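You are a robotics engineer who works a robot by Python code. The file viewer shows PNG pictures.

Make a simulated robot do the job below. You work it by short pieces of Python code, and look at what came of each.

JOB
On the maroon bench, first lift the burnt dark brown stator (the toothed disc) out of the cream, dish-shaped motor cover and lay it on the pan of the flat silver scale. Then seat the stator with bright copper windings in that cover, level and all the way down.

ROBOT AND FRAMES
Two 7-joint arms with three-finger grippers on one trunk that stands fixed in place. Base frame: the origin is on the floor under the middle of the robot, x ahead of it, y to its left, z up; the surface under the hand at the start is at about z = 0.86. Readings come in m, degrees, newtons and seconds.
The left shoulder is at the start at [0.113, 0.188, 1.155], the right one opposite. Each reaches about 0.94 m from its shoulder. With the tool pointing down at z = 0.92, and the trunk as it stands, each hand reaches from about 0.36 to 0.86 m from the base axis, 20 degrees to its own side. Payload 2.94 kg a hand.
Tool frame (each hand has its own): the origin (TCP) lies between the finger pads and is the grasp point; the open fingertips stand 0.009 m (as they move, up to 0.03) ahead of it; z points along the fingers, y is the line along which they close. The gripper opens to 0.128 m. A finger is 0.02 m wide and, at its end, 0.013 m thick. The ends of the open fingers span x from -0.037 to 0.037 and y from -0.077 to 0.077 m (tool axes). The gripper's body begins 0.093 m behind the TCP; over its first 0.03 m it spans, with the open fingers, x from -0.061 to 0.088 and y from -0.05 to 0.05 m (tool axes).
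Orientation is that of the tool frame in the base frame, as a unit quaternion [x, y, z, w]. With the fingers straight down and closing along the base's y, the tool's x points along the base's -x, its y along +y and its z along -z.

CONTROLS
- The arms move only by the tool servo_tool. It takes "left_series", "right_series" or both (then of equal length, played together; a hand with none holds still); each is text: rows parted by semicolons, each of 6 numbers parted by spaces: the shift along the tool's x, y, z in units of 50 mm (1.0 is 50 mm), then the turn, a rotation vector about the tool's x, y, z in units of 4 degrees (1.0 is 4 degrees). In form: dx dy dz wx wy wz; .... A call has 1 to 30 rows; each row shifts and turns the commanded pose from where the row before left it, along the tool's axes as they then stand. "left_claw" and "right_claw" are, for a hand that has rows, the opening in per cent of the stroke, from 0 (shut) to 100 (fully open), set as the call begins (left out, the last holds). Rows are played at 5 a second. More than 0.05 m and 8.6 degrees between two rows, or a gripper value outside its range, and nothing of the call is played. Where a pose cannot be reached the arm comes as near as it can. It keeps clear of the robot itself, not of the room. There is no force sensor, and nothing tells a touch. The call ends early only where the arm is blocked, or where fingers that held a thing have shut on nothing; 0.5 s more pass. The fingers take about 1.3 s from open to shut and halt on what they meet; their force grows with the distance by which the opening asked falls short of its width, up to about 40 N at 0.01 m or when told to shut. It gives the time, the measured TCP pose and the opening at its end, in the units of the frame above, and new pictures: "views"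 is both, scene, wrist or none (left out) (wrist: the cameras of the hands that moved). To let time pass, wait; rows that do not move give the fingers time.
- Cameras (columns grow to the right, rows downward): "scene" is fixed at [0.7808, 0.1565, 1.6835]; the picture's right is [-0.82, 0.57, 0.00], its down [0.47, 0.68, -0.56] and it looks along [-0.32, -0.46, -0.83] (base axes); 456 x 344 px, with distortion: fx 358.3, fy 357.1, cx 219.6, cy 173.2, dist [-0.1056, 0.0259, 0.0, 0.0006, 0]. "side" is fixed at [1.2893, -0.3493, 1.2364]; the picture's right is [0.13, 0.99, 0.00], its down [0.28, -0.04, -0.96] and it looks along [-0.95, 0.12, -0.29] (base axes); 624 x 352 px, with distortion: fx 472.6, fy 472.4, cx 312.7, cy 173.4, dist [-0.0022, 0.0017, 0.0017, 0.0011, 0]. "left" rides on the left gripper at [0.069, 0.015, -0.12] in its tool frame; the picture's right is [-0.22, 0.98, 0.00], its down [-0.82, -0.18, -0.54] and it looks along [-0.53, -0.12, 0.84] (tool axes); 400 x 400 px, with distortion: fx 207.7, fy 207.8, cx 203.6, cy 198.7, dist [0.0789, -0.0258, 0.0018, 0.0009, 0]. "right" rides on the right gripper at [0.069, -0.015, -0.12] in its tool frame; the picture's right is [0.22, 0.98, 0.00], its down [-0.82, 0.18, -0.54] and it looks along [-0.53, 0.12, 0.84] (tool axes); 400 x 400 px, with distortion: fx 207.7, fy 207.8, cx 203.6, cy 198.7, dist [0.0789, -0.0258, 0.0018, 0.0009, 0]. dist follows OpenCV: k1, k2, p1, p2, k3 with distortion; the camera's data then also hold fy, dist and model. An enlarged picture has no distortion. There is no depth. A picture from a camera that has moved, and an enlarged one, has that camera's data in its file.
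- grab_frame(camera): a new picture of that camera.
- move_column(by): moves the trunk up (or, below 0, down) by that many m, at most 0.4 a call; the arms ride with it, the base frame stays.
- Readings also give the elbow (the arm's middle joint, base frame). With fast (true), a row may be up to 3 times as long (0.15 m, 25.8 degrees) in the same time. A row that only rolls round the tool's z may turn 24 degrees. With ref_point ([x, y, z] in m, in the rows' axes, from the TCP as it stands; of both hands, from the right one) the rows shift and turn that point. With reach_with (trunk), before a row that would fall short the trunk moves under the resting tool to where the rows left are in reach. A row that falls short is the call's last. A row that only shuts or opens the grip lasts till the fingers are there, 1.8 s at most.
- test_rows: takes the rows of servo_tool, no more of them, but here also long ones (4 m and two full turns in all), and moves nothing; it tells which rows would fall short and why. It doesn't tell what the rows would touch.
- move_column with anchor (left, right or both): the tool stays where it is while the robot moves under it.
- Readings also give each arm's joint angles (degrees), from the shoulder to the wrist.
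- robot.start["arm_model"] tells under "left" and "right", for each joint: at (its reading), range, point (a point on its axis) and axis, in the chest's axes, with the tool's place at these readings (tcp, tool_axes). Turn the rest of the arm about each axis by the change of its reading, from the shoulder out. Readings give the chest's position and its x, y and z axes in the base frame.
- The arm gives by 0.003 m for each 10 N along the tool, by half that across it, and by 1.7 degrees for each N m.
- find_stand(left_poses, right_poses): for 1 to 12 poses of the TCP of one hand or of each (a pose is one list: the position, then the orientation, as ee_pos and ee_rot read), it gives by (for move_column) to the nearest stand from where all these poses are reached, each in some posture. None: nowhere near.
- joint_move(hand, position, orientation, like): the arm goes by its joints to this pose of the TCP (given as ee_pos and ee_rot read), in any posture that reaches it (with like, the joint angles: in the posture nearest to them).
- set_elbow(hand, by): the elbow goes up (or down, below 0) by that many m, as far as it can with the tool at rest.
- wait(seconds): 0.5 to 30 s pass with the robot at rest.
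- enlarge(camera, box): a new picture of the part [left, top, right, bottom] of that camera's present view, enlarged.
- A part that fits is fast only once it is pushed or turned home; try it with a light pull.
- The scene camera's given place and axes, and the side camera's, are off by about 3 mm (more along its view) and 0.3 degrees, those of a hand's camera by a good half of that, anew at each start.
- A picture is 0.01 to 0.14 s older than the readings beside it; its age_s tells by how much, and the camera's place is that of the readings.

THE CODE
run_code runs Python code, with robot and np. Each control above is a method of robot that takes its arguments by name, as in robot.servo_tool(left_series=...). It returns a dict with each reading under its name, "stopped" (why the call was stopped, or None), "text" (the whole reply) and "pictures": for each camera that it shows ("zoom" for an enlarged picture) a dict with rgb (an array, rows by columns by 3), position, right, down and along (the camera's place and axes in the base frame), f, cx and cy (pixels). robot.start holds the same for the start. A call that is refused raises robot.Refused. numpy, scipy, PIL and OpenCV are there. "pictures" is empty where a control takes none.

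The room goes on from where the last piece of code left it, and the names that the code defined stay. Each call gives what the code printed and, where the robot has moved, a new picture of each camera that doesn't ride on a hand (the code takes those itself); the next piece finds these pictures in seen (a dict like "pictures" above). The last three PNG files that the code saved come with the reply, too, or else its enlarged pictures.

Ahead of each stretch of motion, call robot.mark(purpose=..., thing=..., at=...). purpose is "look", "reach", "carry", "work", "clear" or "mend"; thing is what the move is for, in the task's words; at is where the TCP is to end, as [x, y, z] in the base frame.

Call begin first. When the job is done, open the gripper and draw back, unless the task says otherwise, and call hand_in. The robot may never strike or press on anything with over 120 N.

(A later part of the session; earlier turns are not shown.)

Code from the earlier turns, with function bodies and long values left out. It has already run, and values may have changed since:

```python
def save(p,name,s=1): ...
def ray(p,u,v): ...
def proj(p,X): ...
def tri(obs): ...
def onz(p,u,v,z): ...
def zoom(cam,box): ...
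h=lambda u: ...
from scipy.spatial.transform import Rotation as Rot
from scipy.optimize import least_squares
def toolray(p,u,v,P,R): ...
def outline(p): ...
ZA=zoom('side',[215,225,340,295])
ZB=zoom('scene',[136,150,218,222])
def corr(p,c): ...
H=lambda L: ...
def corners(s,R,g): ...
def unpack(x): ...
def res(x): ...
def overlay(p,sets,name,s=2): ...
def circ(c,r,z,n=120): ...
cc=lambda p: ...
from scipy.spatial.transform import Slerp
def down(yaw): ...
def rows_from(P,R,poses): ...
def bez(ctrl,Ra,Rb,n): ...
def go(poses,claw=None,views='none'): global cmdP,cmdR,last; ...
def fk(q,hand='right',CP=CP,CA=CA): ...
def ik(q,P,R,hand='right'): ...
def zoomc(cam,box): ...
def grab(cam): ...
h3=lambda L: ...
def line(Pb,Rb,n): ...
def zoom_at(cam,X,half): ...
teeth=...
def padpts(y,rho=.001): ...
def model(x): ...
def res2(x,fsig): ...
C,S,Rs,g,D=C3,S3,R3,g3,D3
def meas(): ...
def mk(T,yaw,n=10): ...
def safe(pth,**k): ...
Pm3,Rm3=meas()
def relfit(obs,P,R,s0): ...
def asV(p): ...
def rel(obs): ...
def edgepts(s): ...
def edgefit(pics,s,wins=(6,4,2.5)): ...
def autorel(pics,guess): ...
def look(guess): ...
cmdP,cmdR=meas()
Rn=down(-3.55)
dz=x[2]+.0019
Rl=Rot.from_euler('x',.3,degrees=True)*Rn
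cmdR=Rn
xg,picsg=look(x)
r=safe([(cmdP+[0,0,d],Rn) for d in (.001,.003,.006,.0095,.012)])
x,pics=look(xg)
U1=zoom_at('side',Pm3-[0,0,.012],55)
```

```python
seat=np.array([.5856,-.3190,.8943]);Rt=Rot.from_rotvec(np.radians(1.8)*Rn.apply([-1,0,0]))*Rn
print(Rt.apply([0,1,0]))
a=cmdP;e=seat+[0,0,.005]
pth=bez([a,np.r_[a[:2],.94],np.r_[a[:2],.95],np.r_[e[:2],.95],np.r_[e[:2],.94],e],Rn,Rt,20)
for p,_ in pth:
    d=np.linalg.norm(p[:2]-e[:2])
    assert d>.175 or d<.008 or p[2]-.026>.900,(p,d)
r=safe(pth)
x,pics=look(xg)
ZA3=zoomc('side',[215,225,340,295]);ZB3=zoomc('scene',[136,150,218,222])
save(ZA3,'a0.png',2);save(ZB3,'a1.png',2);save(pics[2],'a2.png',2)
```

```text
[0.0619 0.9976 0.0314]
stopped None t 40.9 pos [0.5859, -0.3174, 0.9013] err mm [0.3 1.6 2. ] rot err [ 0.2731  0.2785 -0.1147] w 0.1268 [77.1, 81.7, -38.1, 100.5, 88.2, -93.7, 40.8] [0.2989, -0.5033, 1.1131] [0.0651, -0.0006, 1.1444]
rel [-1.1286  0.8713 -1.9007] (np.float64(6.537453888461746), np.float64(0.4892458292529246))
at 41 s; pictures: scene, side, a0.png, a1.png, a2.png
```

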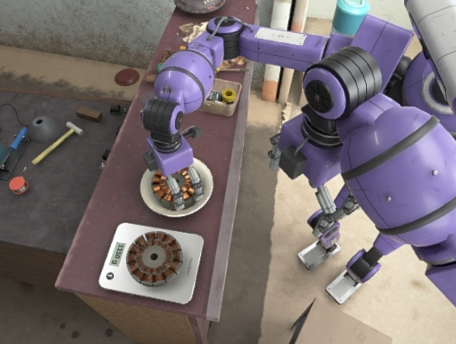

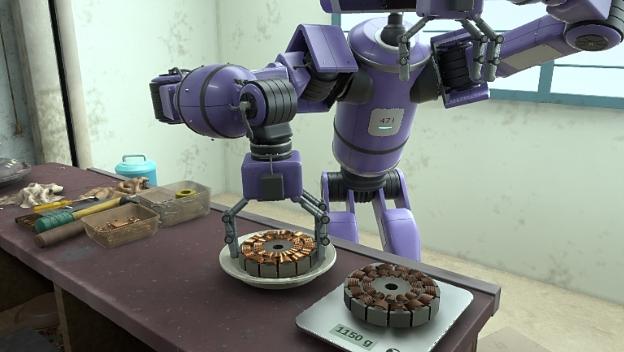

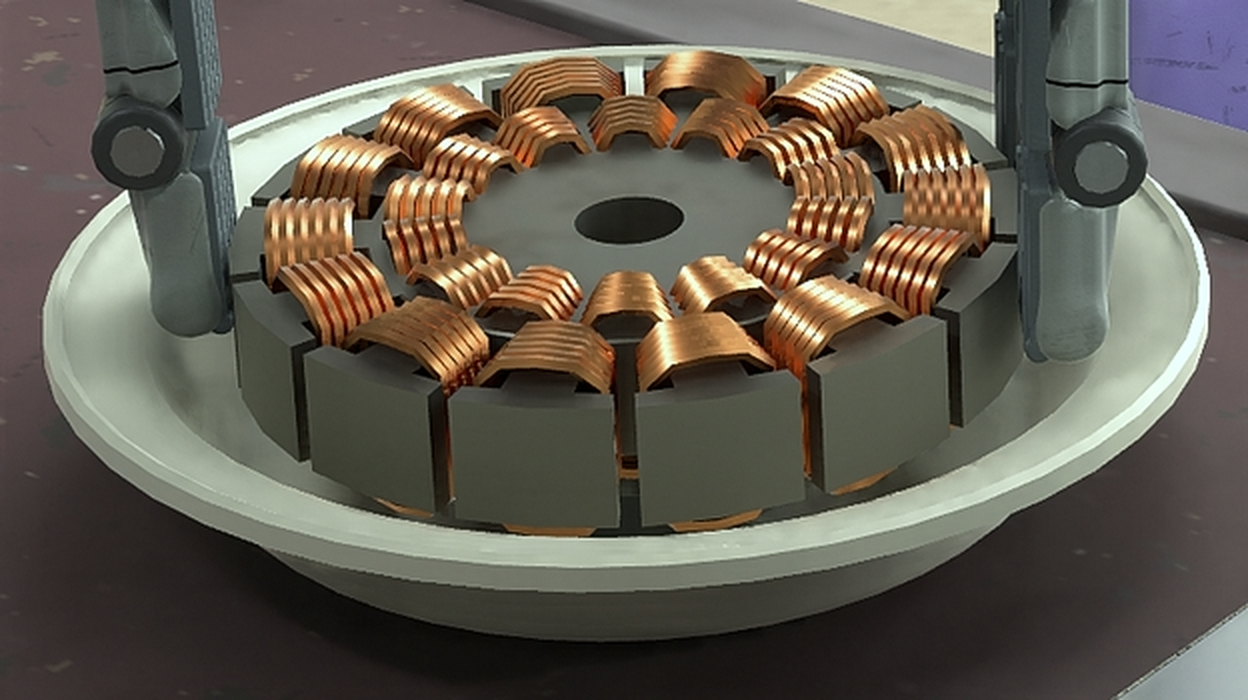

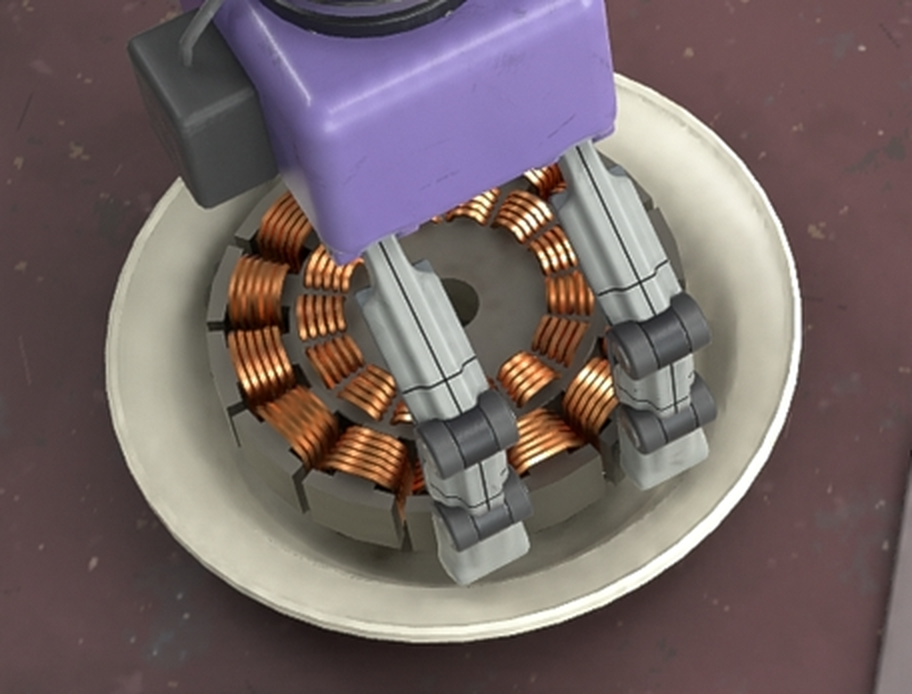

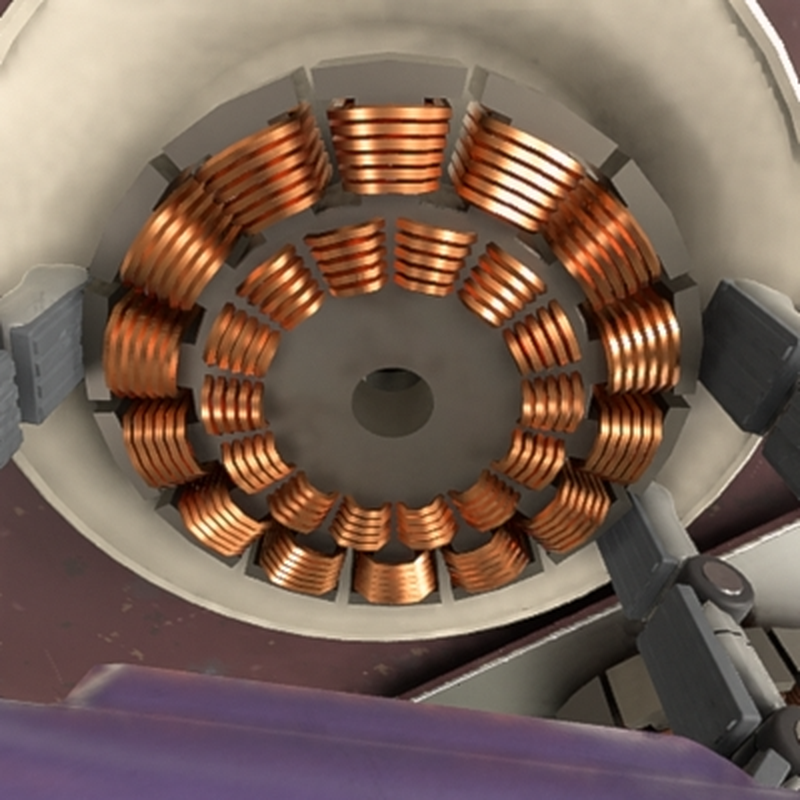

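```python
B0=tri([(cc(ZA),*H([630,254])),(cc(ZB),*H([453,316.5]))]);B1=tri([(cc(ZA3),*H([629.5,220])),(cc(ZB3),*H([447.5,305]))])
d=B0[0]-B1[0];print(B0,B1,d)
assert np.linalg.norm(d[:2])<.003 and -.008<d[2]<-.004
r=safe(line(cmdP+d+[0,0,-.0003],Rt,5))
x,pics=look(xg)
ZA3=zoomc('side',[215,225,340,295]);ZB3=zoomc('scene',[136,150,218,222])
save(ZA3,'a0.png',2);save(ZB3,'a1.png',2);save(pics[2],'a2.png',2)
```

```text
(array([ 0.5857, -0.3195,  0.894 ]), [0.0001, 0.0001]) (array([ 0.5867, -0.3195,  0.9007]), [0.0002, 0.0002]) [-0.0009  0.     -0.0066]
stopped None t 41.9 pos [0.5852, -0.3189, 0.8951] err mm [0.5458 0.0986 2.729 ] rot err [ 0.4952  0.0441 -0.2327] w 0.1268 [76.4, 81.7, -38.1, 100.8, 88.1, -93.0, 40.8] [0.2993, -0.5073, 1.1112] [0.0649, -0.0006, 1.1445]
rel [-1.1363  0.8668 -1.8924] (np.float64(6.535472060582416), np.float64(0.4769712846303036))
at 42 s; pictures: scene, side, a0.png, a1.png, a2.png
```

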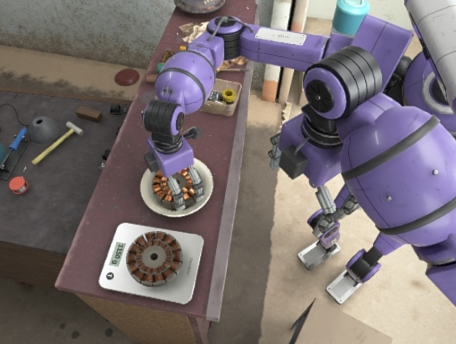

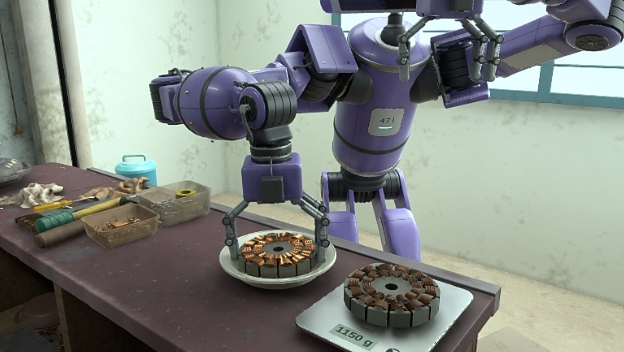

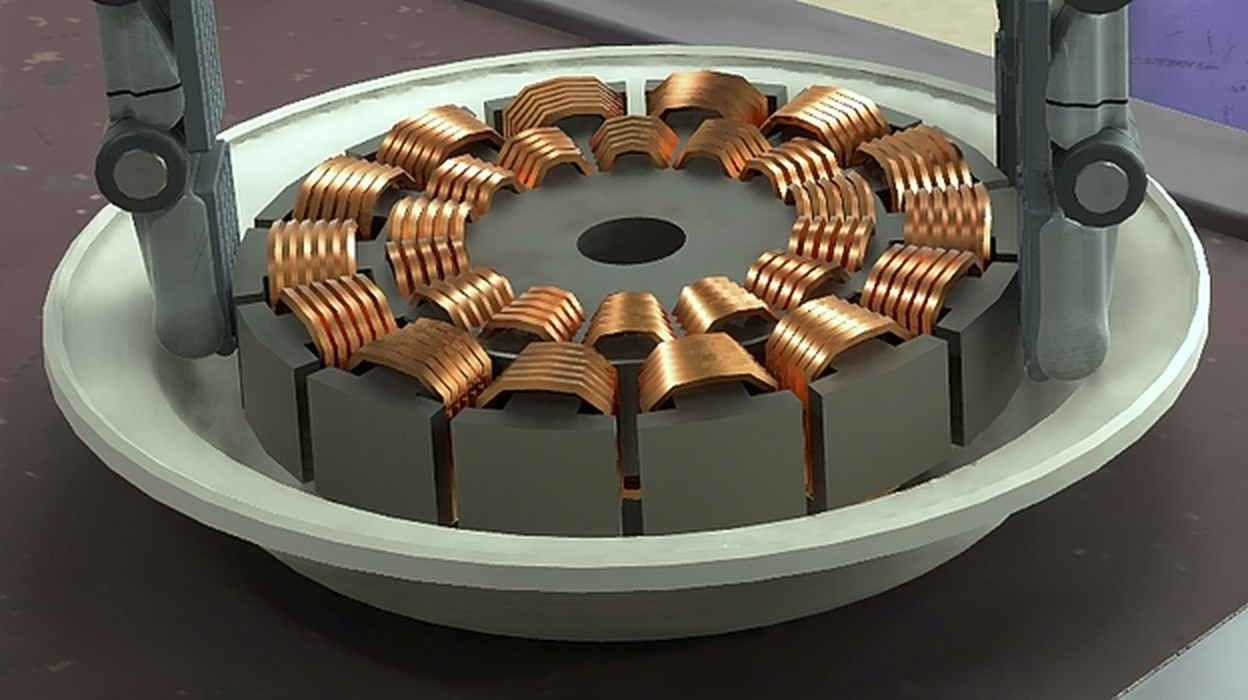

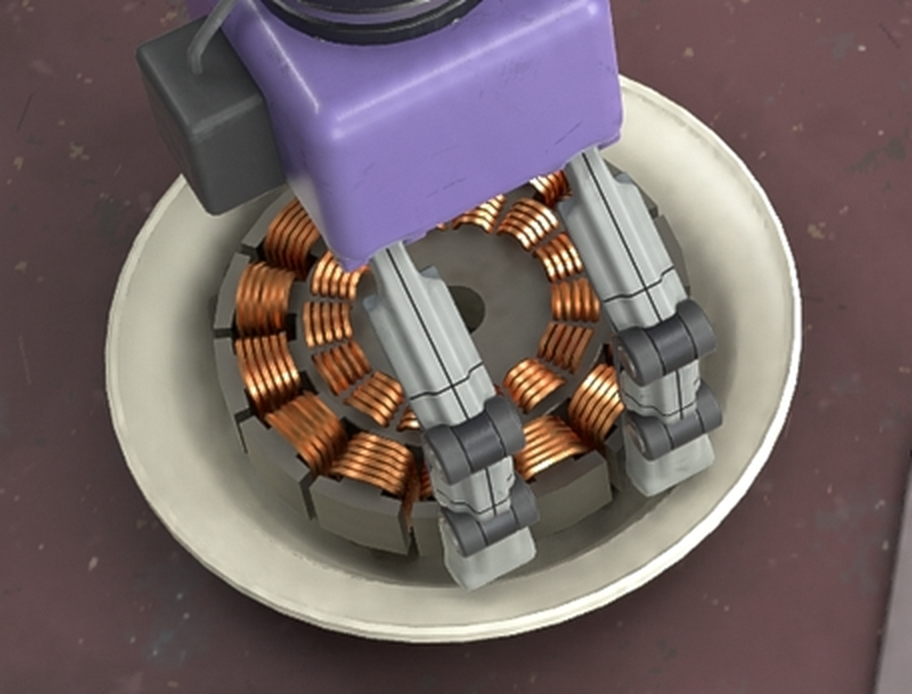

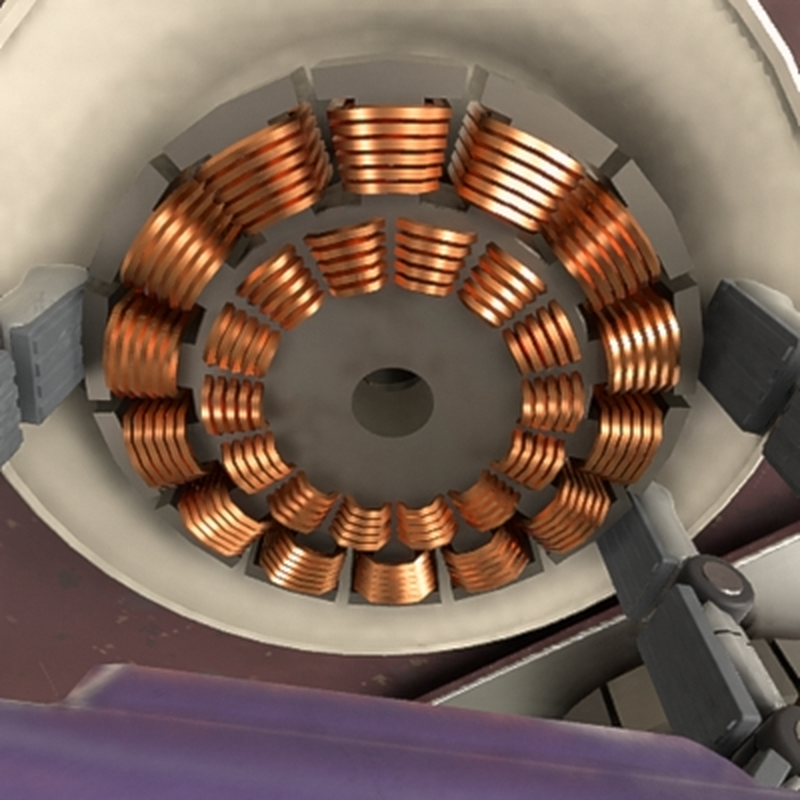

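```python
robot.mark(purpose='clear',thing='stator with bright copper windings',at=[.55,-.35,1.02])
r=go([(cmdP,cmdR)],claw=100)
ZA3=zoomc('side',[215,225,340,295]);ZB3=zoomc('scene',[136,150,218,222]);U=zoomc('right',[70,90,340,300])
save(ZA3,'a0.png',2);save(ZB3,'a1.png',2);save(U,'a2.png',2)
```

```text
stopped None t 43.2 pos [0.5836, -0.3179, 0.8949] err mm [-1.0542  1.0986  2.529 ] rot err [ 0.8352 -0.0829 -0.1198] w 0.128 [76.2, 81.7, -38.0, 100.7, 88.1, -92.7, 40.7] [0.2993, -0.5073, 1.1112] [0.0644, 0.0006, 1.1443]
at 43 s; pictures: scene, side, a0.png, a1.png, a2.png
```

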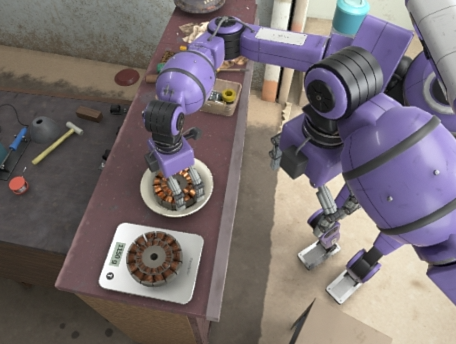

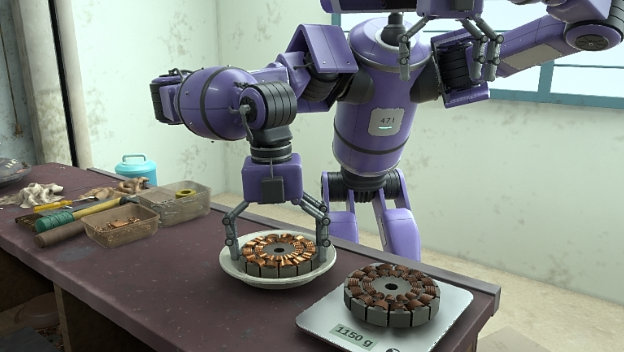

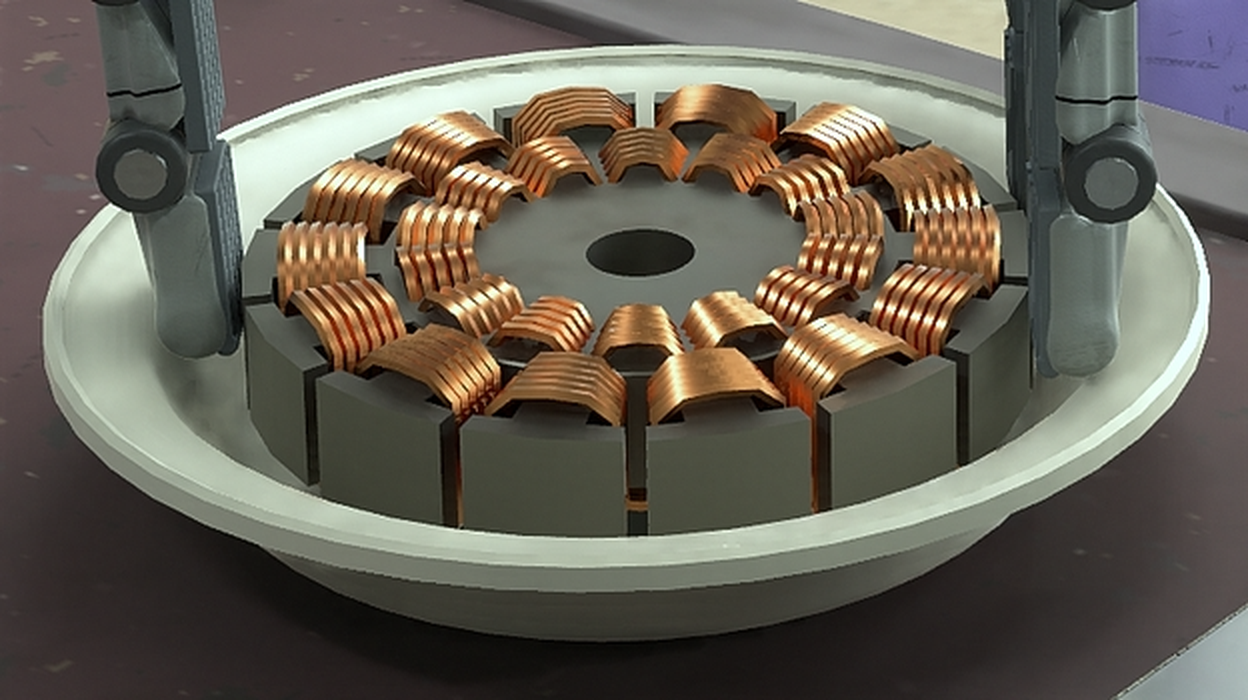

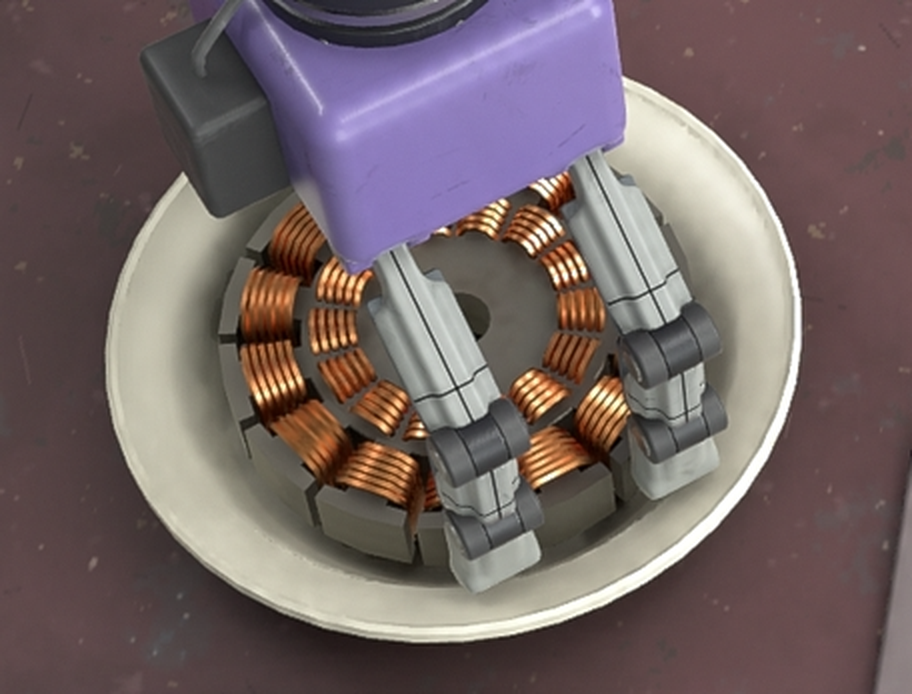

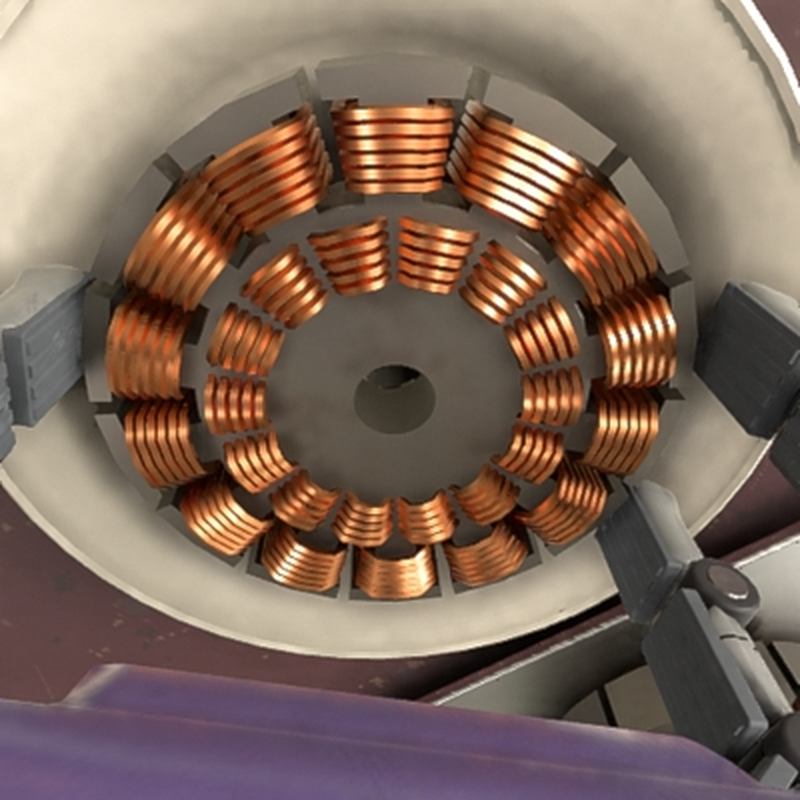

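```python
sl=Slerp([0,1],Rot.concatenate([Rt,Rn]));a=cmdP.copy()
pth=[(a+[dx,dy,dz],sl(k)) for dx,dy,dz,k in [(0,0,.002,.2),(0,0,.005,.5),(0,0,.009,.8),(0,0,.015,1),(0,0,.026,1),(-.002,-.002,.044,1),(-.008,-.008,.067,1),(-.017,-.016,.091,1),(-.026,-.024,.111,1),(-.033,-.029,.123,1),(-.035,-.031,.127,1)]]
r=safe(pth)
ZA3=zoomc('side',[215,225,340,295]);ZB3=zoomc('scene',[136,150,218,222]);ZC3=zoomc('scene',[90,210,215,315])
save(ZA3,'a0.png',2);save(ZB3,'a1.png',2);save(ZC3,'a2.png',2)
```

```text
stopped None t 45.8 pos [0.5492, -0.3509, 1.0209] err mm [-0.4542 -0.9014  1.529 ] rot err [ 0.3438 -0.0107 -0.1193] w 0.128 [82.1, 91.1, -31.1, 103.6, 97.8, -104.2, 40.2] [0.2691, -0.5206, 1.1671] [0.0648, 0.0001, 1.1442]
at 46 s; pictures: scene, side, a0.png, a1.png, a2.png
```

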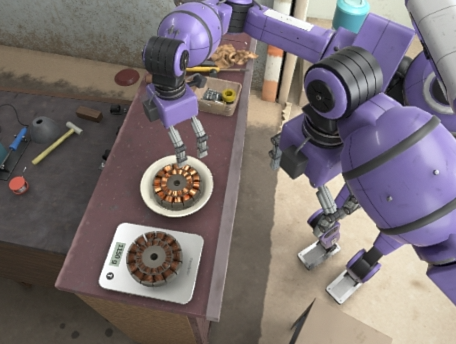

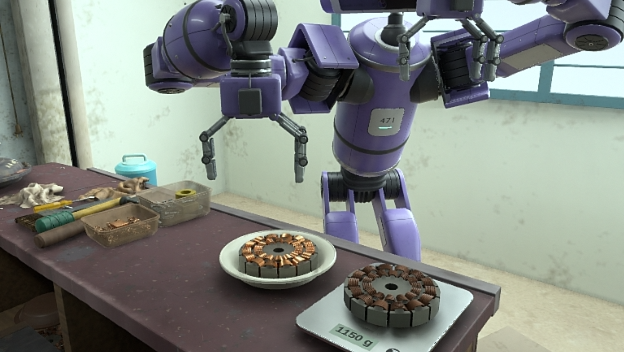

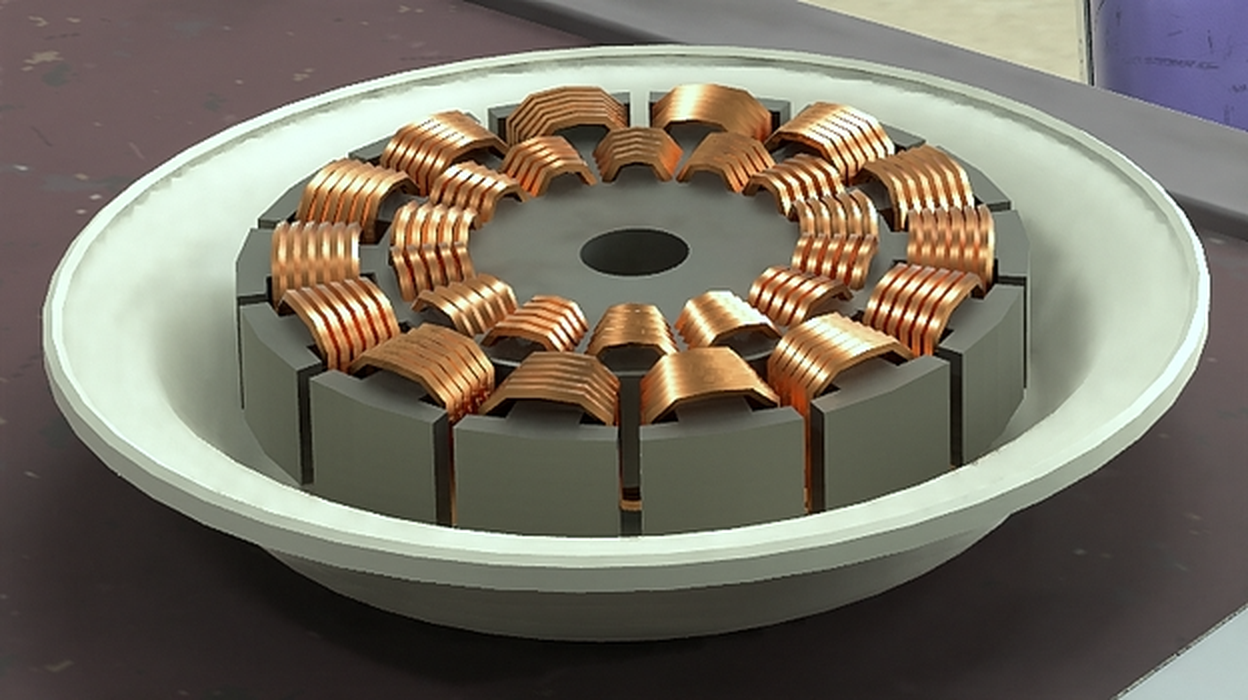

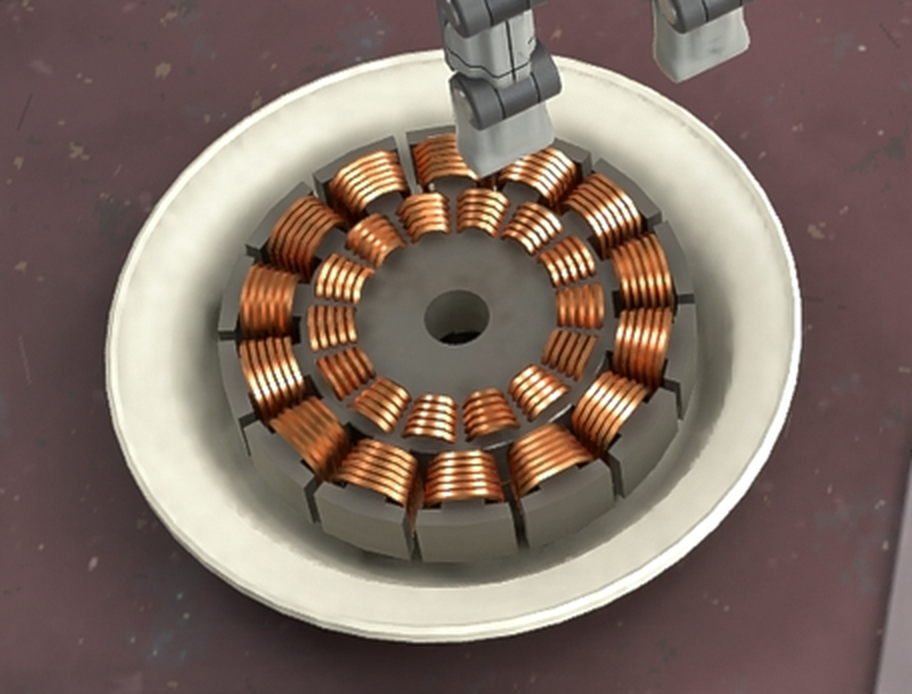

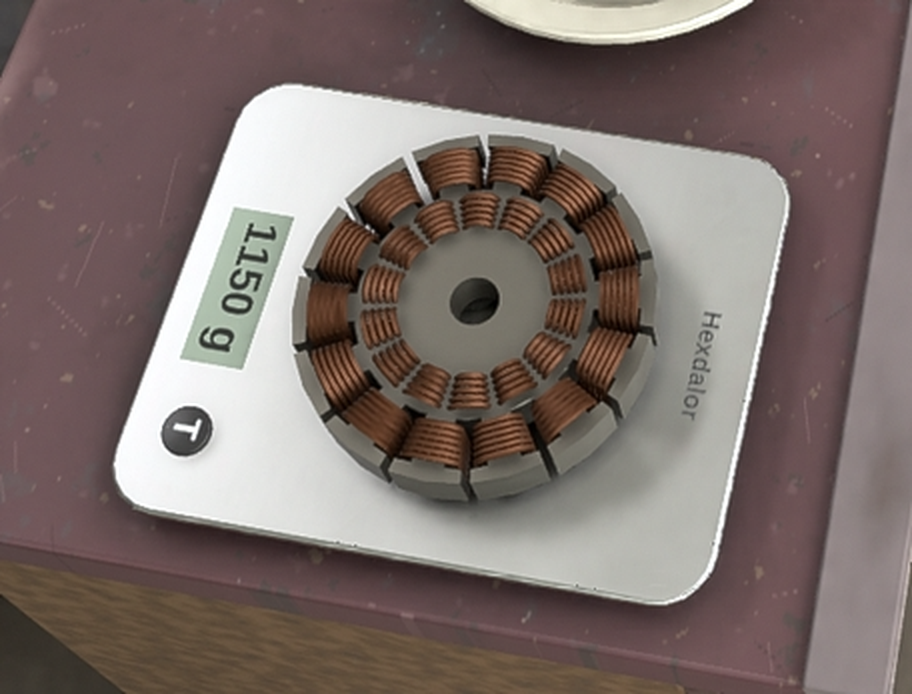

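```python
B2=tri([(cc(ZA3),*H([634.5,252.5])),(cc(ZB3),*H([457,317]))]);print((B2[0]-B0[0])*1e3,B2[1])
def tiltfit(obs,ph):
    def f(s):
        X=Rot.from_rotvec([s[4],s[5],0]).apply(corners([0,0,0,s[3]],Rs,g))+s[:3];r=[]
        for p,uv in obs:
            q=proj(cc(p),X);j=np.argmin(((uv[:,None]-q[None])**2).sum(2),1);r+=list((uv-q[j]).ravel())
        return r
    o=least_squares(f,np.r_[B0[0],np.radians(ph),0,0],x_scale=.001,loss='soft_l1');return o.x[:3],np.degrees(o.x[3:]),np.std(o.fun)
print(tiltfit([(p,uv) for p,k,uv in teeth[:2]],6.4))
print(tiltfit([(ZA3,H([(489,108),(630,93),(650,92),(790,101),(924,141),(1006,203),(1015,210),(1030,276),(1026,285),(962,352),(950,360),(821,413),(641,439),(618,440),(453,427),(433,423),(311,379),(298,371),(240,306),(236,297),(258,222),(349,153)])),
 (ZB3,H([(218,330),(219,339),(247,249),(252,241),(305,182),(313,176),(394,136),(405,133),(597,158),(660,213),(664,222),(694,294),(695,303),(680,384),(239,420)]))],-3.5))
```

```text
[-0.8248  0.7451 -0.136 ] [0.0002, 0.0002]
(array([ 0.5858, -0.3192,  0.8939]), array([ 6.5236, -0.0531,  0.1103]), np.float64(1.0790884535011098))
(array([ 0.585 , -0.3186,  0.8938]), array([-3.9589, -0.0324,  0.0848]), np.float64(1.1159783663779617))
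at 46 s; pictures: none, as the robot has not moved
```

Request:
hand_in()

```text
Handed in.
```

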